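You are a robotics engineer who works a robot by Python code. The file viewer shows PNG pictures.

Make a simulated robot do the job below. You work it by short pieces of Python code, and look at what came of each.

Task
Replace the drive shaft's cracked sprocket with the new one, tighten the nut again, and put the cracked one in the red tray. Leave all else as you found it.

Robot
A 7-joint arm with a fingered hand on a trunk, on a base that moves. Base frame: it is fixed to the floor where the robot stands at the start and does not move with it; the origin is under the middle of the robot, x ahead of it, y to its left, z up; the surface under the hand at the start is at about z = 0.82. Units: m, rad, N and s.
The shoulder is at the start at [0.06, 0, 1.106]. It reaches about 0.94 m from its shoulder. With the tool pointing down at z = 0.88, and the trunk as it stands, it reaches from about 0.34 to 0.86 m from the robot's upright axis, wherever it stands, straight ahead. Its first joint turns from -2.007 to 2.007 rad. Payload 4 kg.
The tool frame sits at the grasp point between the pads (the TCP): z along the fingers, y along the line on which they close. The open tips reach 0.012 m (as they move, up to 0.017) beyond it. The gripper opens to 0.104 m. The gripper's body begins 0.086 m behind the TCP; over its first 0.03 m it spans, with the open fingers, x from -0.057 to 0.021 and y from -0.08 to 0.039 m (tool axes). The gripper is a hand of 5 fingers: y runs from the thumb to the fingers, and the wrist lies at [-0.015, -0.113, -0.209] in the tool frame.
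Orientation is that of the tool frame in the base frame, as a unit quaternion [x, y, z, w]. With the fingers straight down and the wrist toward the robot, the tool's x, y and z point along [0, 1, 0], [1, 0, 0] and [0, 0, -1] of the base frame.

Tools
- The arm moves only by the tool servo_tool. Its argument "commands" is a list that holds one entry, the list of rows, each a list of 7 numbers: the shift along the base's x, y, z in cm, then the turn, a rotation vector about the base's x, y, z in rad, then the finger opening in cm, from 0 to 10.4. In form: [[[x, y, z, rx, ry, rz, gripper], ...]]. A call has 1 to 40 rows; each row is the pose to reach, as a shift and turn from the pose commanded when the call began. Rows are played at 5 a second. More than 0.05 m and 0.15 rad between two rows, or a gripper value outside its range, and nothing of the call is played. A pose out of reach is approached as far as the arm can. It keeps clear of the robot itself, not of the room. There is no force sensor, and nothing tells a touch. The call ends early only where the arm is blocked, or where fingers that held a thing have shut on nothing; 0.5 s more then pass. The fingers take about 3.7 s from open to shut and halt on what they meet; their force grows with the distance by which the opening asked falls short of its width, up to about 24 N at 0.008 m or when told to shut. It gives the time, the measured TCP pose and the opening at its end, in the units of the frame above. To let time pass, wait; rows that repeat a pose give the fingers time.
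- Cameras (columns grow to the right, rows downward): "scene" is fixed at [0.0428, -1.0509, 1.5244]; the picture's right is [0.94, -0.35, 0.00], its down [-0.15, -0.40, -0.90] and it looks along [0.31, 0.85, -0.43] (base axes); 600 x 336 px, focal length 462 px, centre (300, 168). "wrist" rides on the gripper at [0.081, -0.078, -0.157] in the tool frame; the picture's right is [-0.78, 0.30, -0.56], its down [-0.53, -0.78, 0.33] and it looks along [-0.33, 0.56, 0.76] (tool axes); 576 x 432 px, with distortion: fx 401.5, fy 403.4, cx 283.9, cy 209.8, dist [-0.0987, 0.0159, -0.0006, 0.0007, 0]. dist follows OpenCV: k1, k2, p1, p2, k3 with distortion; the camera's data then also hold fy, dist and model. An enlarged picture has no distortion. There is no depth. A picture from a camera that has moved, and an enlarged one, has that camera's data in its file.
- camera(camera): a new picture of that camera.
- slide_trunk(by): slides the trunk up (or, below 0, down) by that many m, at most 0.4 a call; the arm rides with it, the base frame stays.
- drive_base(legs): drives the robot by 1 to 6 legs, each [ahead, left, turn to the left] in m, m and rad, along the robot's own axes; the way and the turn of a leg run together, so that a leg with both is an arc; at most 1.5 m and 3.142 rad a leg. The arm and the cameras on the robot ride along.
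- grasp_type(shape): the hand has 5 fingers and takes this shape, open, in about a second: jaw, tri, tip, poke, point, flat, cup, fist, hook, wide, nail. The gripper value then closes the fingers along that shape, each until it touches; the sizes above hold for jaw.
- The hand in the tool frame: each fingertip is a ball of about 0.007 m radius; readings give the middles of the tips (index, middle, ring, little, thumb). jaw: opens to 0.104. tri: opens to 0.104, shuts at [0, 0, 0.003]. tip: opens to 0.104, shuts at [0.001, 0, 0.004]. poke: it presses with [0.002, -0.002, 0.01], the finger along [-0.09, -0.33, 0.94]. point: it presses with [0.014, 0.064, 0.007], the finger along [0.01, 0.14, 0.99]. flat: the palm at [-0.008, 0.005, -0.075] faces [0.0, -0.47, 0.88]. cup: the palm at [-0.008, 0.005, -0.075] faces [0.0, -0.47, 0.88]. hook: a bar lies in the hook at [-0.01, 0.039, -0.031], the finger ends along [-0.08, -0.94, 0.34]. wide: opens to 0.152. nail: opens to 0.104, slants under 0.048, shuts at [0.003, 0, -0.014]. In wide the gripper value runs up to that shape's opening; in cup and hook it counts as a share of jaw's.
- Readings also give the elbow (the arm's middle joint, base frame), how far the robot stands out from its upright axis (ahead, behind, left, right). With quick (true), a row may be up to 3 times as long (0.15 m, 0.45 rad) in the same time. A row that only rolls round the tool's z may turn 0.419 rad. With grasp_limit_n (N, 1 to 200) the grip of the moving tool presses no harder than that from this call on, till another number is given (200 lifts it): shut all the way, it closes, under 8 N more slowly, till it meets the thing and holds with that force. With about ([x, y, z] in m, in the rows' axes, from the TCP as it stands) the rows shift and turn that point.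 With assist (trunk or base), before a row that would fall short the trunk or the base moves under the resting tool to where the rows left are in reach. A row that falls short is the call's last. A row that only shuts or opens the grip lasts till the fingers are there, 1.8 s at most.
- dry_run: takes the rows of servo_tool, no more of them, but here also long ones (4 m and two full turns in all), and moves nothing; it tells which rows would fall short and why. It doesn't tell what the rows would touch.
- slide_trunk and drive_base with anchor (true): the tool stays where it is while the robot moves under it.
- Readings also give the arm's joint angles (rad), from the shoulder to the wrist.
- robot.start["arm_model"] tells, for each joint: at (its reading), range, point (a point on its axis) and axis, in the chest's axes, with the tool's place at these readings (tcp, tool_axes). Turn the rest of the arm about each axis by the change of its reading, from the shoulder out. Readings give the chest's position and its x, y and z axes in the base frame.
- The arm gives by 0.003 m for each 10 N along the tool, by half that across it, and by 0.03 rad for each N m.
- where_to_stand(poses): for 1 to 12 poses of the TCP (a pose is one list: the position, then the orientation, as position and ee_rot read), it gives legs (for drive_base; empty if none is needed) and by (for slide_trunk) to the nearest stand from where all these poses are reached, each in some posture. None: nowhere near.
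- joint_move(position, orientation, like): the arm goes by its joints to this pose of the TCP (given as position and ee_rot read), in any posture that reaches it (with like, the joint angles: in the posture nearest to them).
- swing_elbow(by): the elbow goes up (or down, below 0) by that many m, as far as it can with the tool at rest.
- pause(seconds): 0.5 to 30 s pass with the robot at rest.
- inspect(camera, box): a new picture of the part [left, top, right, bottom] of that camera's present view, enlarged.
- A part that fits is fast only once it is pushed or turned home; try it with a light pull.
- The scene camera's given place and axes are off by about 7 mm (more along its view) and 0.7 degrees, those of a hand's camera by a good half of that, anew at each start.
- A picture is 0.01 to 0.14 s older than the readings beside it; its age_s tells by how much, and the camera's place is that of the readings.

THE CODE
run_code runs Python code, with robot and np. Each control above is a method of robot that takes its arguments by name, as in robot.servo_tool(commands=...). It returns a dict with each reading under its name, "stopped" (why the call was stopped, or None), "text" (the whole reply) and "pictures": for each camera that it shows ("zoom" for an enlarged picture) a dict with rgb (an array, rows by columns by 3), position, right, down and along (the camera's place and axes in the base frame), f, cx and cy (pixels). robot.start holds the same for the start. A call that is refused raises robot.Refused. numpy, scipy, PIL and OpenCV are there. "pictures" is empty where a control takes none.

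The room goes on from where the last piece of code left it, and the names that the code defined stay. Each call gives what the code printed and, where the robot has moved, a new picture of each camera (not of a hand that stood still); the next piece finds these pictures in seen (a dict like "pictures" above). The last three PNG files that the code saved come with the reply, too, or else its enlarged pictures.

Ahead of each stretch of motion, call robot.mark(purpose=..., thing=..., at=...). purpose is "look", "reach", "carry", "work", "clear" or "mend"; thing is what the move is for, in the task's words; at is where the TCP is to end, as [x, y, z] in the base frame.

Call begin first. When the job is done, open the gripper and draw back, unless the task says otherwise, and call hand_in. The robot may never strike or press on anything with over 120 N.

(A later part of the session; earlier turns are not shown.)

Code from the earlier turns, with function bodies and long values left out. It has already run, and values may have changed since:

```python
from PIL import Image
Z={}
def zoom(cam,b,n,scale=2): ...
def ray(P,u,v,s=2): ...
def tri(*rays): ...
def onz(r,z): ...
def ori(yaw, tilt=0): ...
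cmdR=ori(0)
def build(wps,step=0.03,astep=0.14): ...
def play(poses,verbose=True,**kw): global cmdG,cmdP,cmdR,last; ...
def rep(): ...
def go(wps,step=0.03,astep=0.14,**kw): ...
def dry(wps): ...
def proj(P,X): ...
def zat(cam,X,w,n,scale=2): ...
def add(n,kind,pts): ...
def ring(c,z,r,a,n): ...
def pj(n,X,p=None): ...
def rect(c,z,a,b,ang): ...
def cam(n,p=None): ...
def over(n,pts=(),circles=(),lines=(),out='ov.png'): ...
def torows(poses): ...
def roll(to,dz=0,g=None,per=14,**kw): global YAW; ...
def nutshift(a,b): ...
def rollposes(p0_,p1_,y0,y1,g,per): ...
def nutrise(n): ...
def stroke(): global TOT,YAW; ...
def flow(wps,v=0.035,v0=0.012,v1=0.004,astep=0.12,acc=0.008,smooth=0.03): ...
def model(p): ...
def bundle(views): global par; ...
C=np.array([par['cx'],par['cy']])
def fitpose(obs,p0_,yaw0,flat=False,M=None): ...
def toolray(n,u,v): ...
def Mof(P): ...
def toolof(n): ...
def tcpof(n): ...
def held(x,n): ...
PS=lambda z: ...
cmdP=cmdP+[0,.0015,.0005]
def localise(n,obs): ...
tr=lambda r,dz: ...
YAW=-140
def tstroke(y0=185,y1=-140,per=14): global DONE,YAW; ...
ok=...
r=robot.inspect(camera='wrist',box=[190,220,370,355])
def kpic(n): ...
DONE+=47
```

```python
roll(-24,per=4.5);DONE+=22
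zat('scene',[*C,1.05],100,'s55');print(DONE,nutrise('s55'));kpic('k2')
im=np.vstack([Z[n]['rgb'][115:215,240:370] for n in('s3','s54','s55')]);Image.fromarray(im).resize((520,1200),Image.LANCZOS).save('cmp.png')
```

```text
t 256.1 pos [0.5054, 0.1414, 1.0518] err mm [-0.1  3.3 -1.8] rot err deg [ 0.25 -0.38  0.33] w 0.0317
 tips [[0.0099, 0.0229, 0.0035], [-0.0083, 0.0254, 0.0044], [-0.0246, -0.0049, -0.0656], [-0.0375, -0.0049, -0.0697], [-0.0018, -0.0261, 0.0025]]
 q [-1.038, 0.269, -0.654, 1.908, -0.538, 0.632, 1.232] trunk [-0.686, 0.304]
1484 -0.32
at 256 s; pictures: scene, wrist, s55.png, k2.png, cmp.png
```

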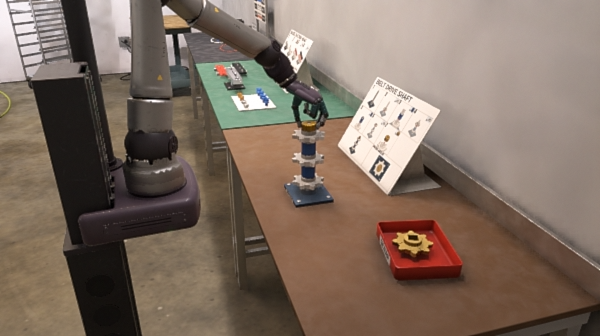

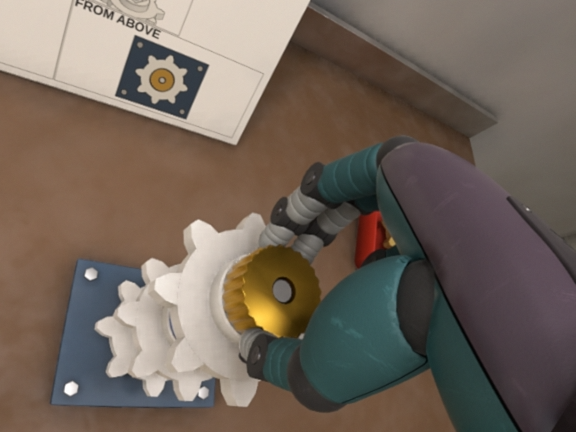

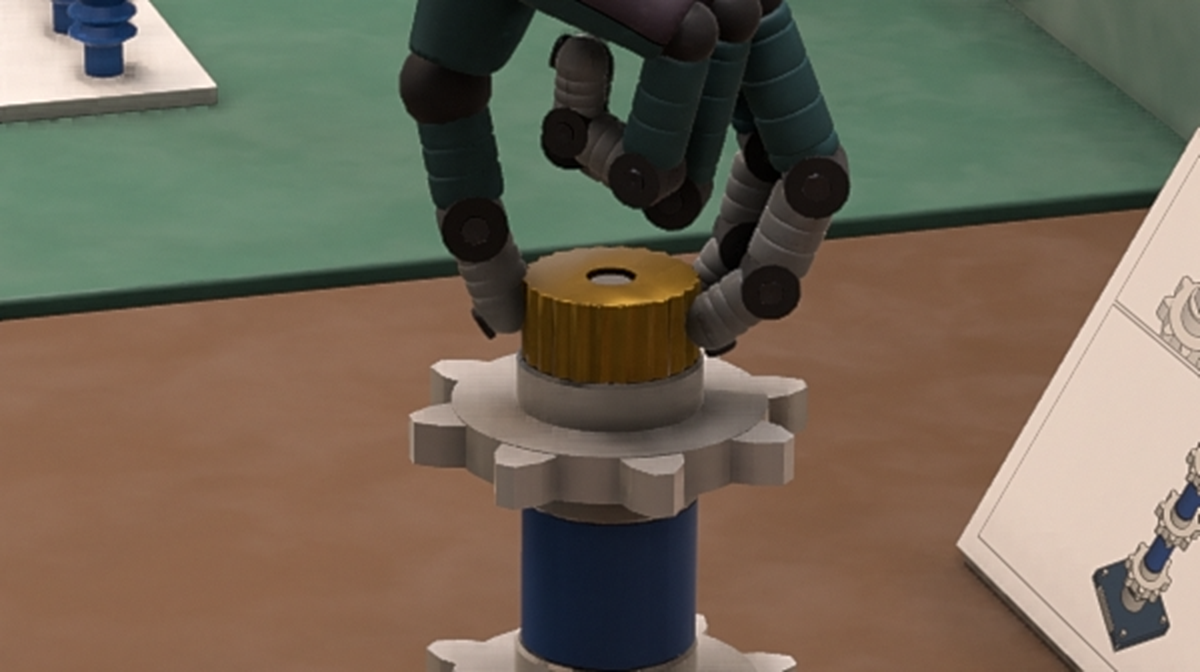

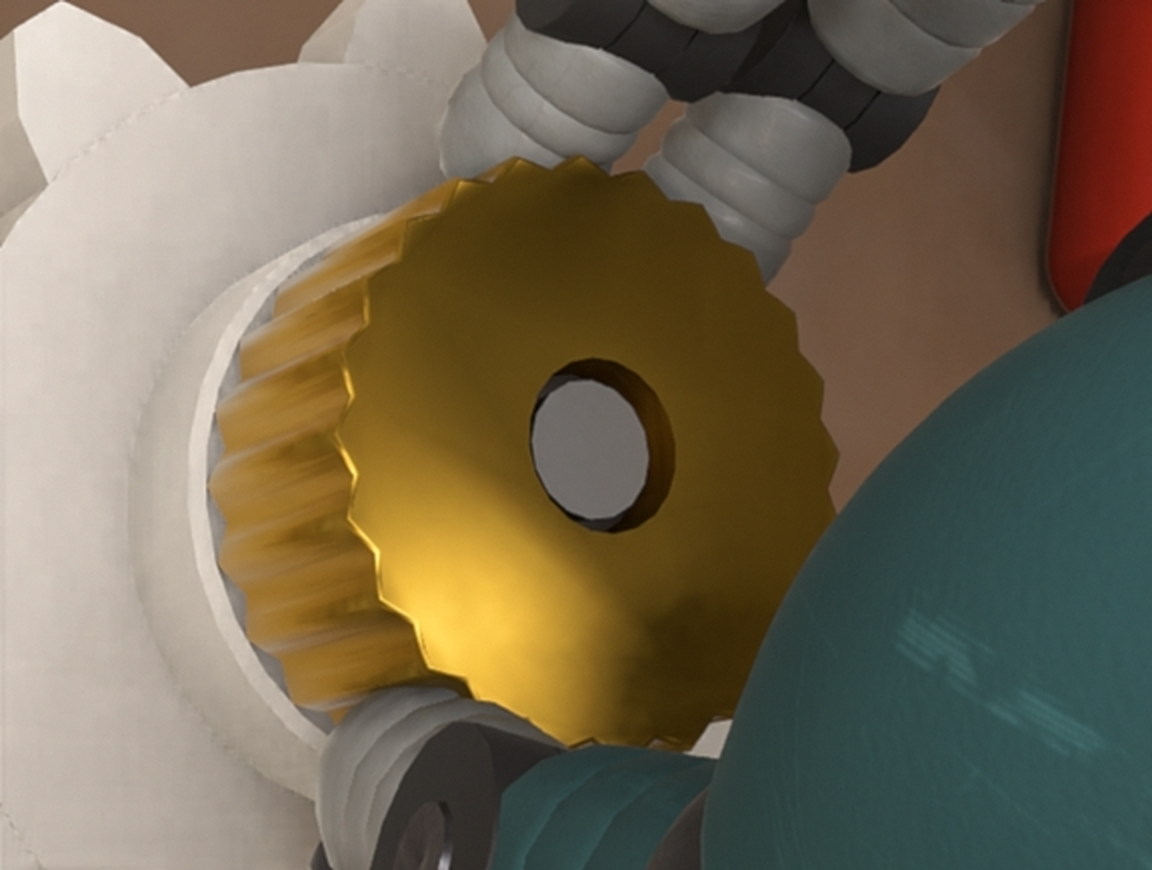

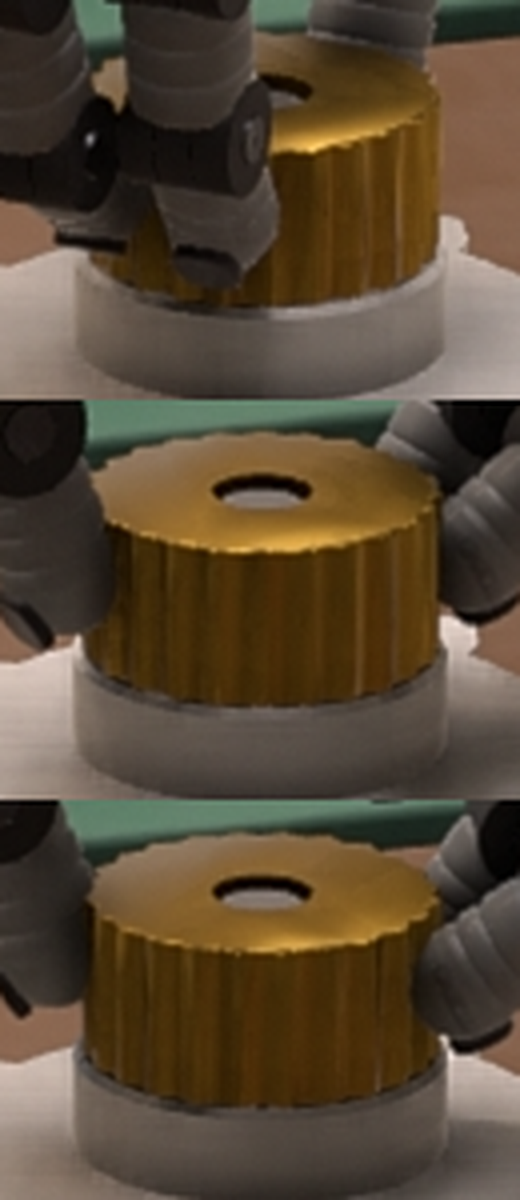

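```python
p=cmdP+[0,.001,-.0006]
play(rollposes(cmdP,p,-24,-46,0,4.5));YAW=-46;DONE+=22
zat('scene',[*C,1.05],100,'s56');print(DONE,nutrise('s56'));kpic('k3')
im=np.vstack([Z[n]['rgb'][115:215,240:370] for n in('s54','s55','s56')]);Image.fromarray(im).resize((520,1200),Image.LANCZOS).save('cmp.png')
```

```text
t 257.7 pos [0.5074, 0.1414, 1.0527] err mm [ 1.9  2.3 -0.3] rot err deg [ 0.07 -0.47  1.18] w 0.0309
 tips [[0.0099, 0.0229, 0.0035], [-0.0083, 0.0254, 0.0044], [-0.0246, -0.0049, -0.0656], [-0.0375, -0.0049, -0.0697], [-0.0029, -0.0266, 0.0033]]
 q [-1.103, 0.384, -0.703, 1.789, -0.482, 0.88, 1.529] trunk [-0.686, 0.304]
1506 -0.37
at 258 s; pictures: scene, wrist, s56.png, k3.png, cmp.png
```

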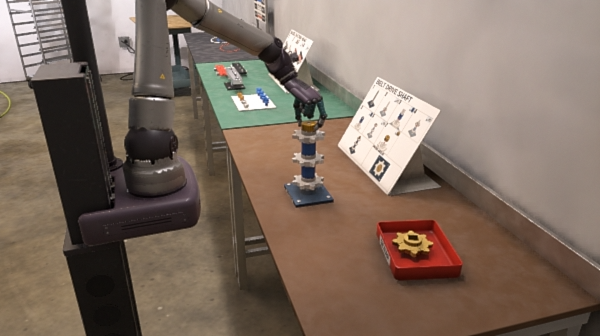

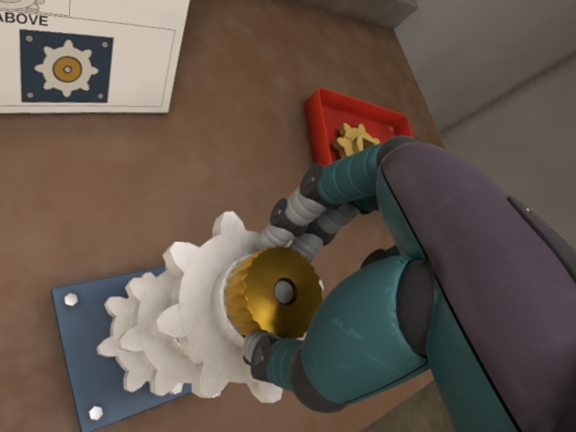

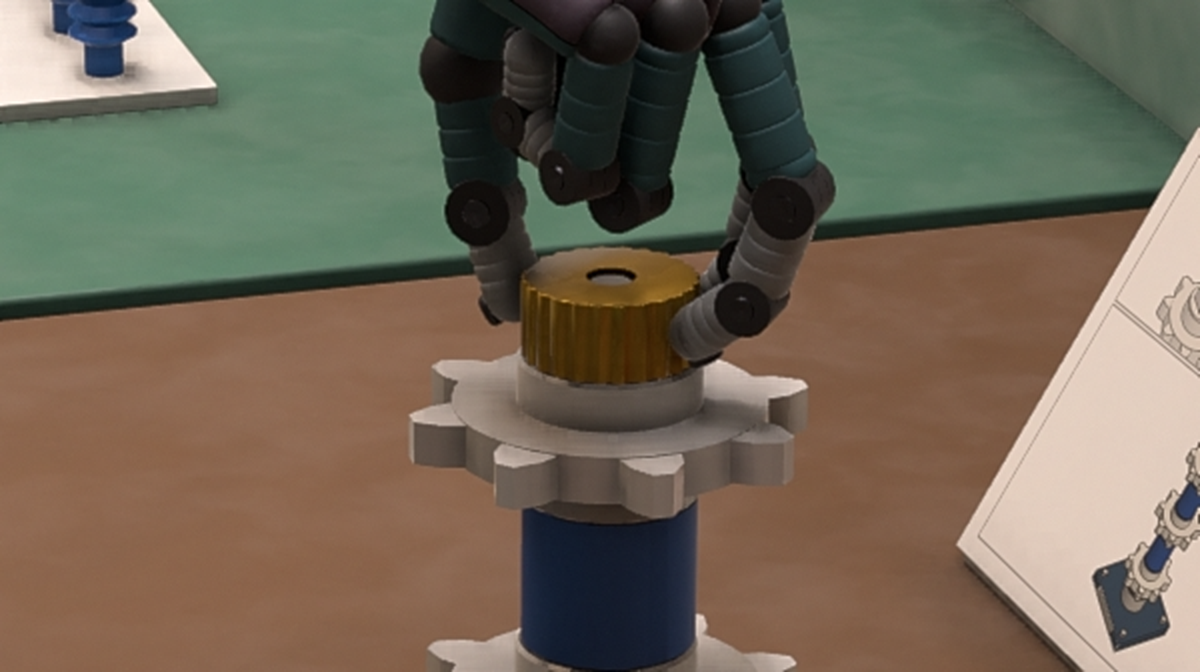

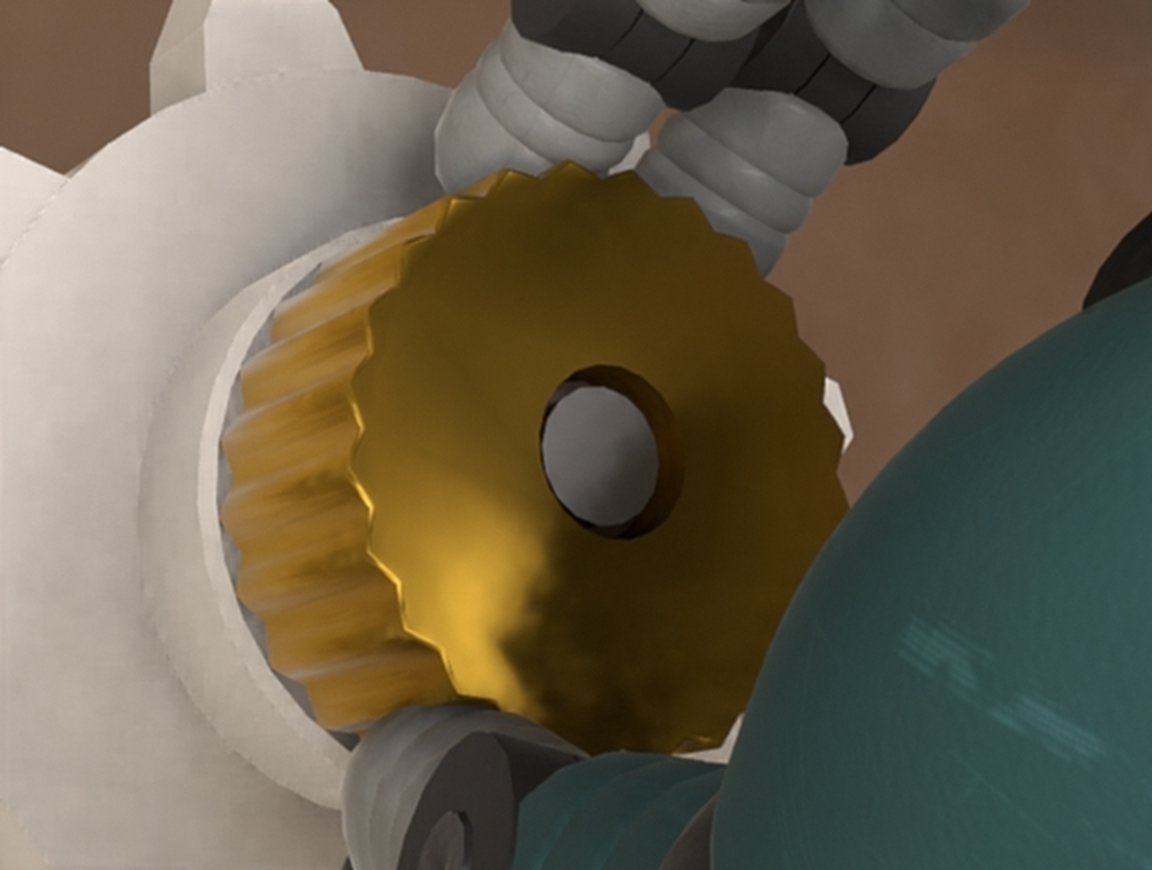

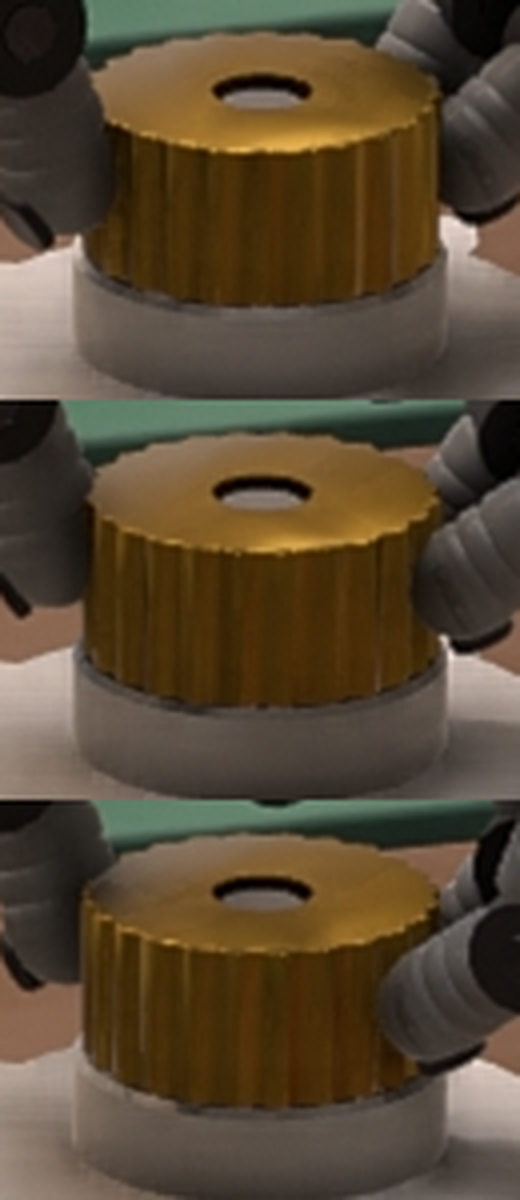

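```python
roll(-56,per=3.4)
zat('scene',[*C,1.05],100,'s57');print(nutrise('s57'));kpic('k4')
im=np.vstack([Z[n]['rgb'][115:215,240:370] for n in('s56','s57')]);Image.fromarray(im).resize((650,1000),Image.LANCZOS).save('cmp.png')
```

```text
t 258.8 pos [0.5077, 0.1411, 1.0525] err mm [ 2.2  2.  -0.5] rot err deg [ 0.1  -0.33  1.38] w 0.0315
 tips [[0.0092, 0.0235, 0.0041], [-0.0087, 0.0253, 0.0046], [-0.0246, -0.0049, -0.0656], [-0.0375, -0.0049, -0.0697], [-0.0022, -0.0268, 0.0017]]
 q [-1.105, 0.44, -0.717, 1.724, -0.424, 0.995, 1.627] trunk [-0.686, 0.304]
-0.33
at 259 s; pictures: scene, wrist, s57.png, k4.png, cmp.png
```

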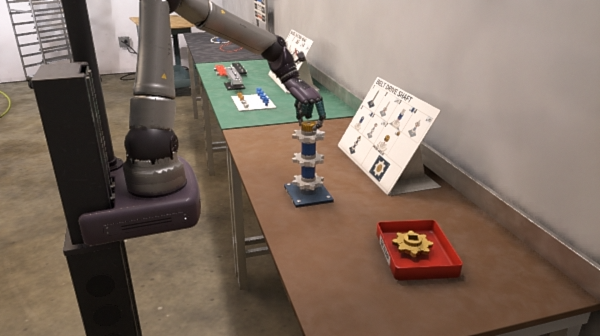

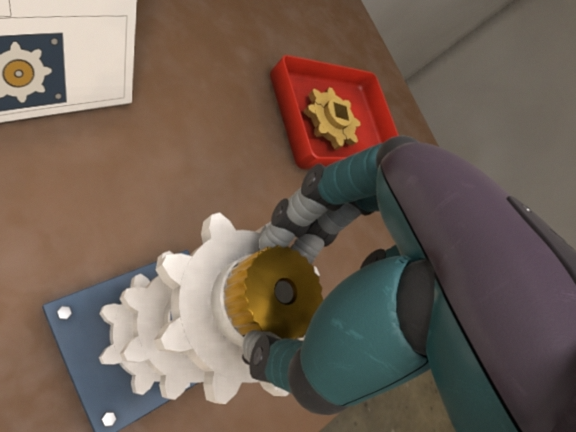

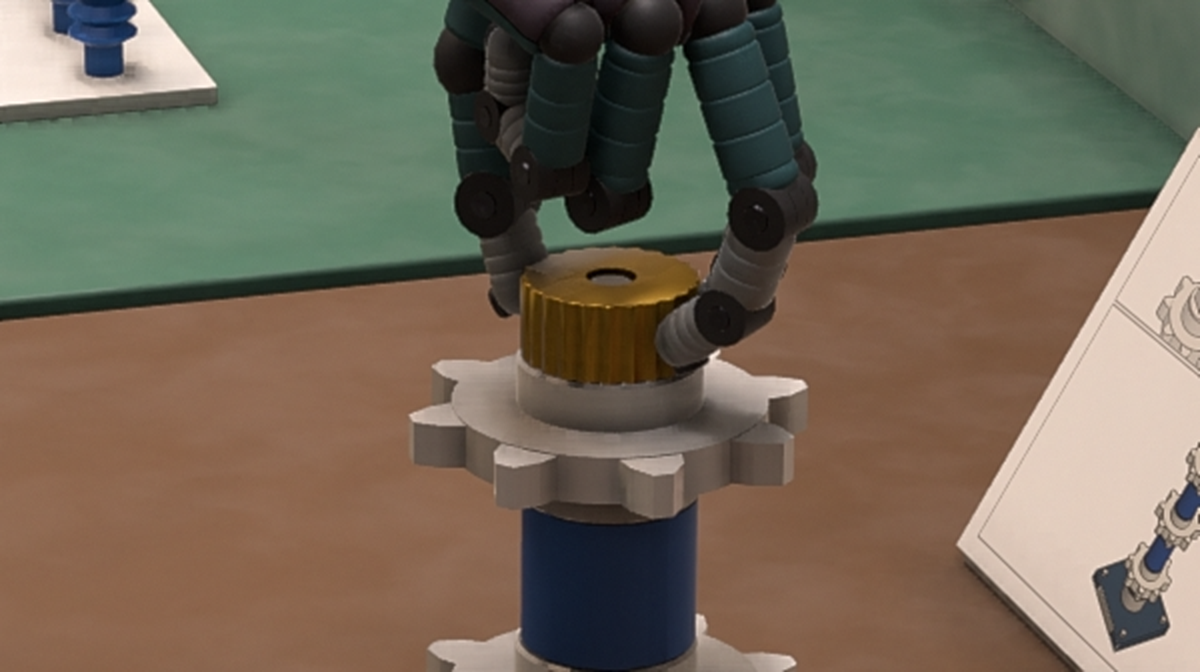

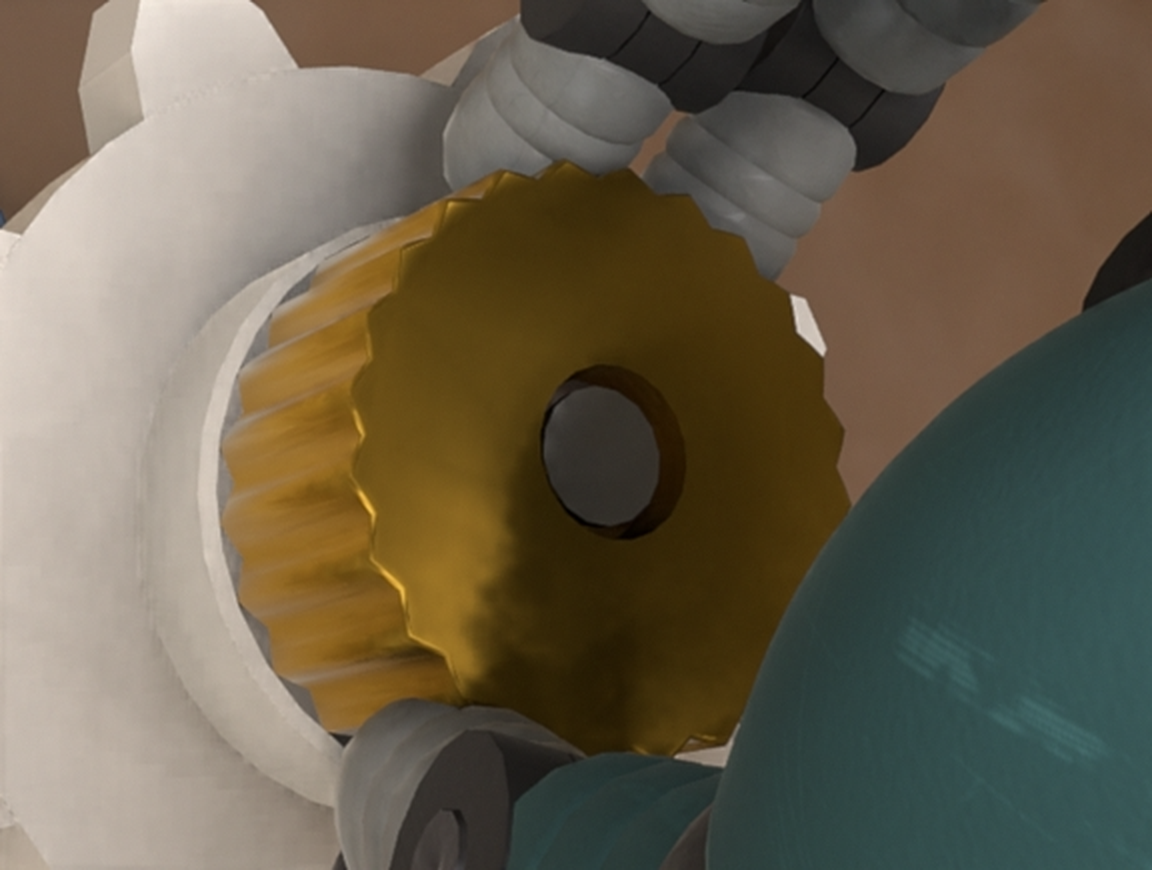

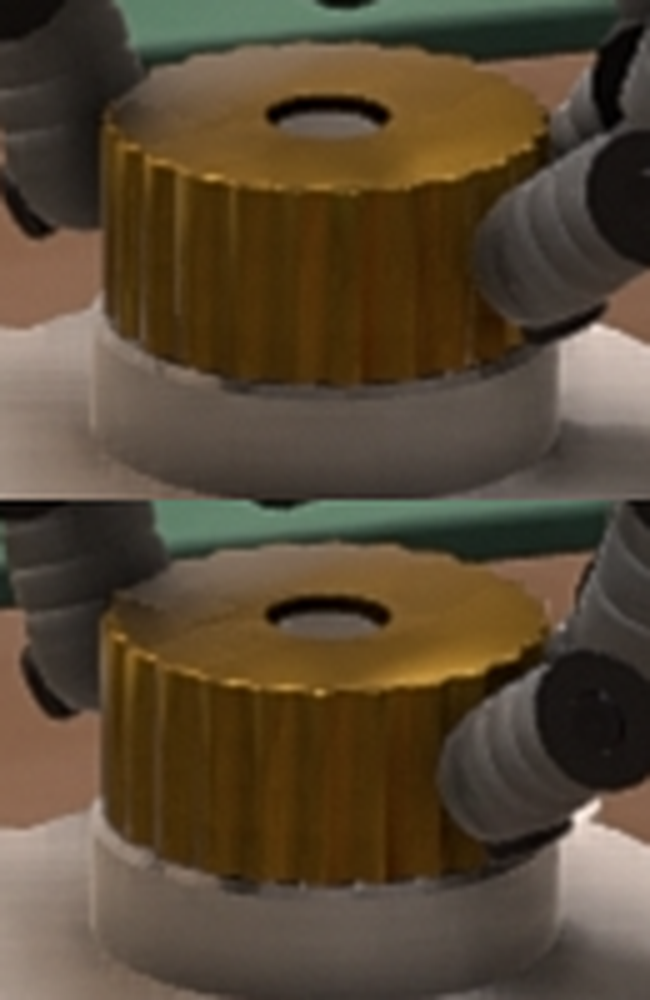

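```python
robot.mark(purpose='clear',thing='nut',at=[.46,.165,1.18])
play([(cmdP.copy(),cmdR,6.0)],verbose=False)
play(flow([(cmdP+[0,0,.055],None,8),([.46,.165,1.18],ori(-35),10.4)],v0=.008,v1=.008,smooth=.02))
zoom('scene',[240,112,390,212],'f1');zoom('scene',[360,205,480,290],'f2');zoom('scene',[260,112,360,168],'f3')
```

```text
t 263.5 pos [0.4601, 0.1643, 1.1791] err mm [ 0.1 -0.7 -0.9] rot err deg [-0.41 -0.21 -0.33] w 0.1034
 tips [[0.009, 0.0593, 0.0037], [-0.0077, 0.0584, 0.0047], [-0.0248, -0.0069, -0.0562], [-0.0371, -0.0093, -0.0604], [0.0, -0.0602, 0.0019]]
 q [-1.25, 0.089, -0.661, 1.689, -0.595, 1.196, 1.382] trunk [-0.686, 0.304]
f1 (336, 600, 3) {'f': 1550.9, 'cx': 249.6, 'cy': 188.2}
f2 (336, 600, 3) {'f': 1824.6, 'cx': -174.4, 'cy': -146.3}
f3 (336, 600, 3) {'f': 2769.5, 'cx': 240.0, 'cy': 336.0}
at 263 s; pictures: scene, wrist, f1.png, f2.png, f3.png
```

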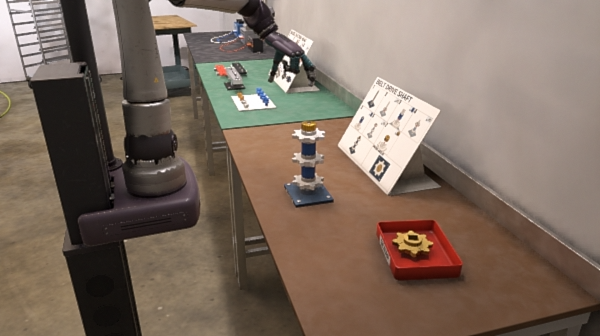

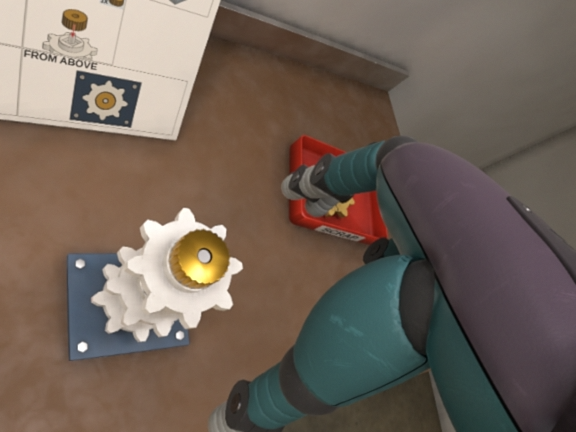

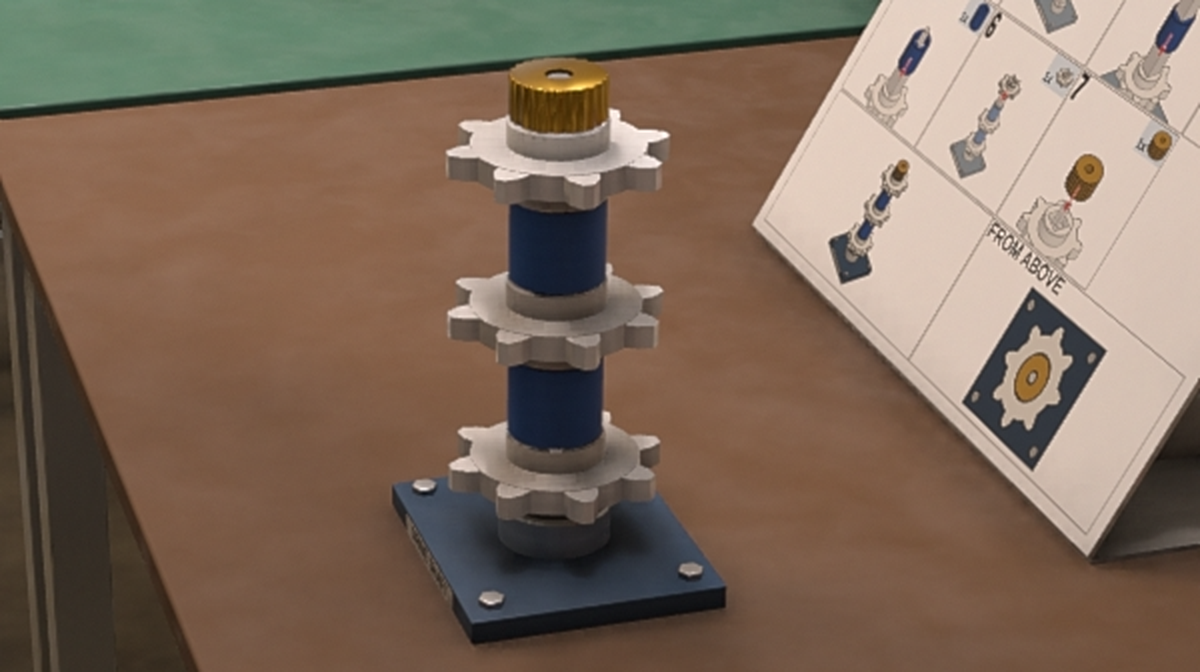

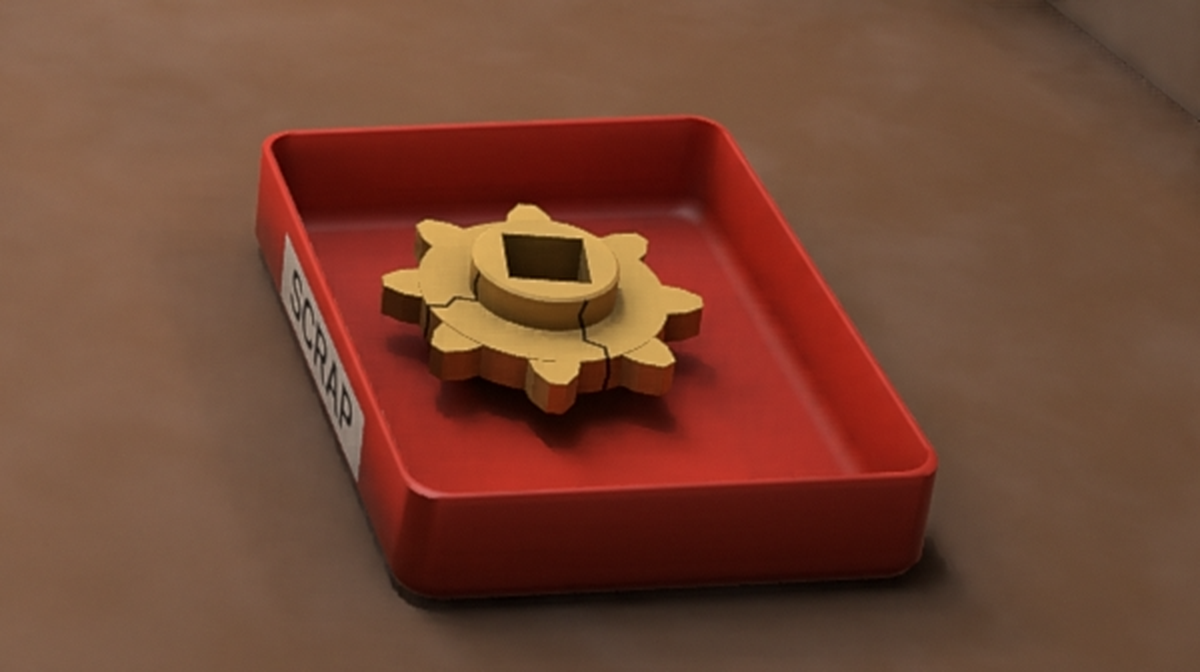

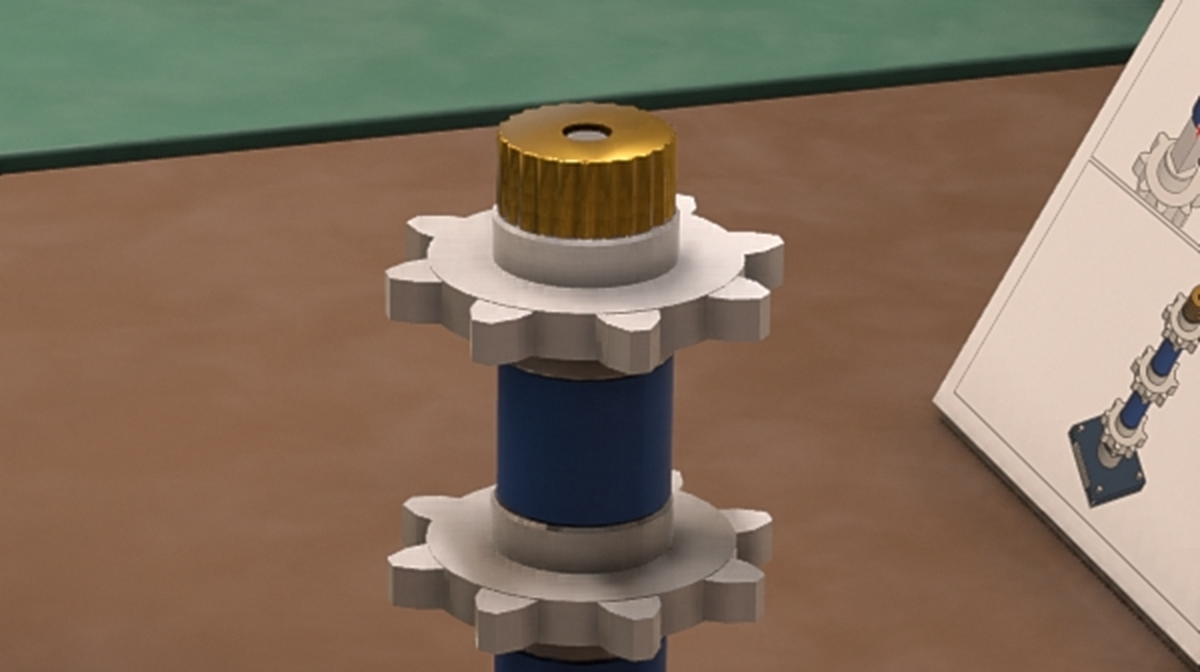

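Request:
hand_in()

```text
Handed in.
```

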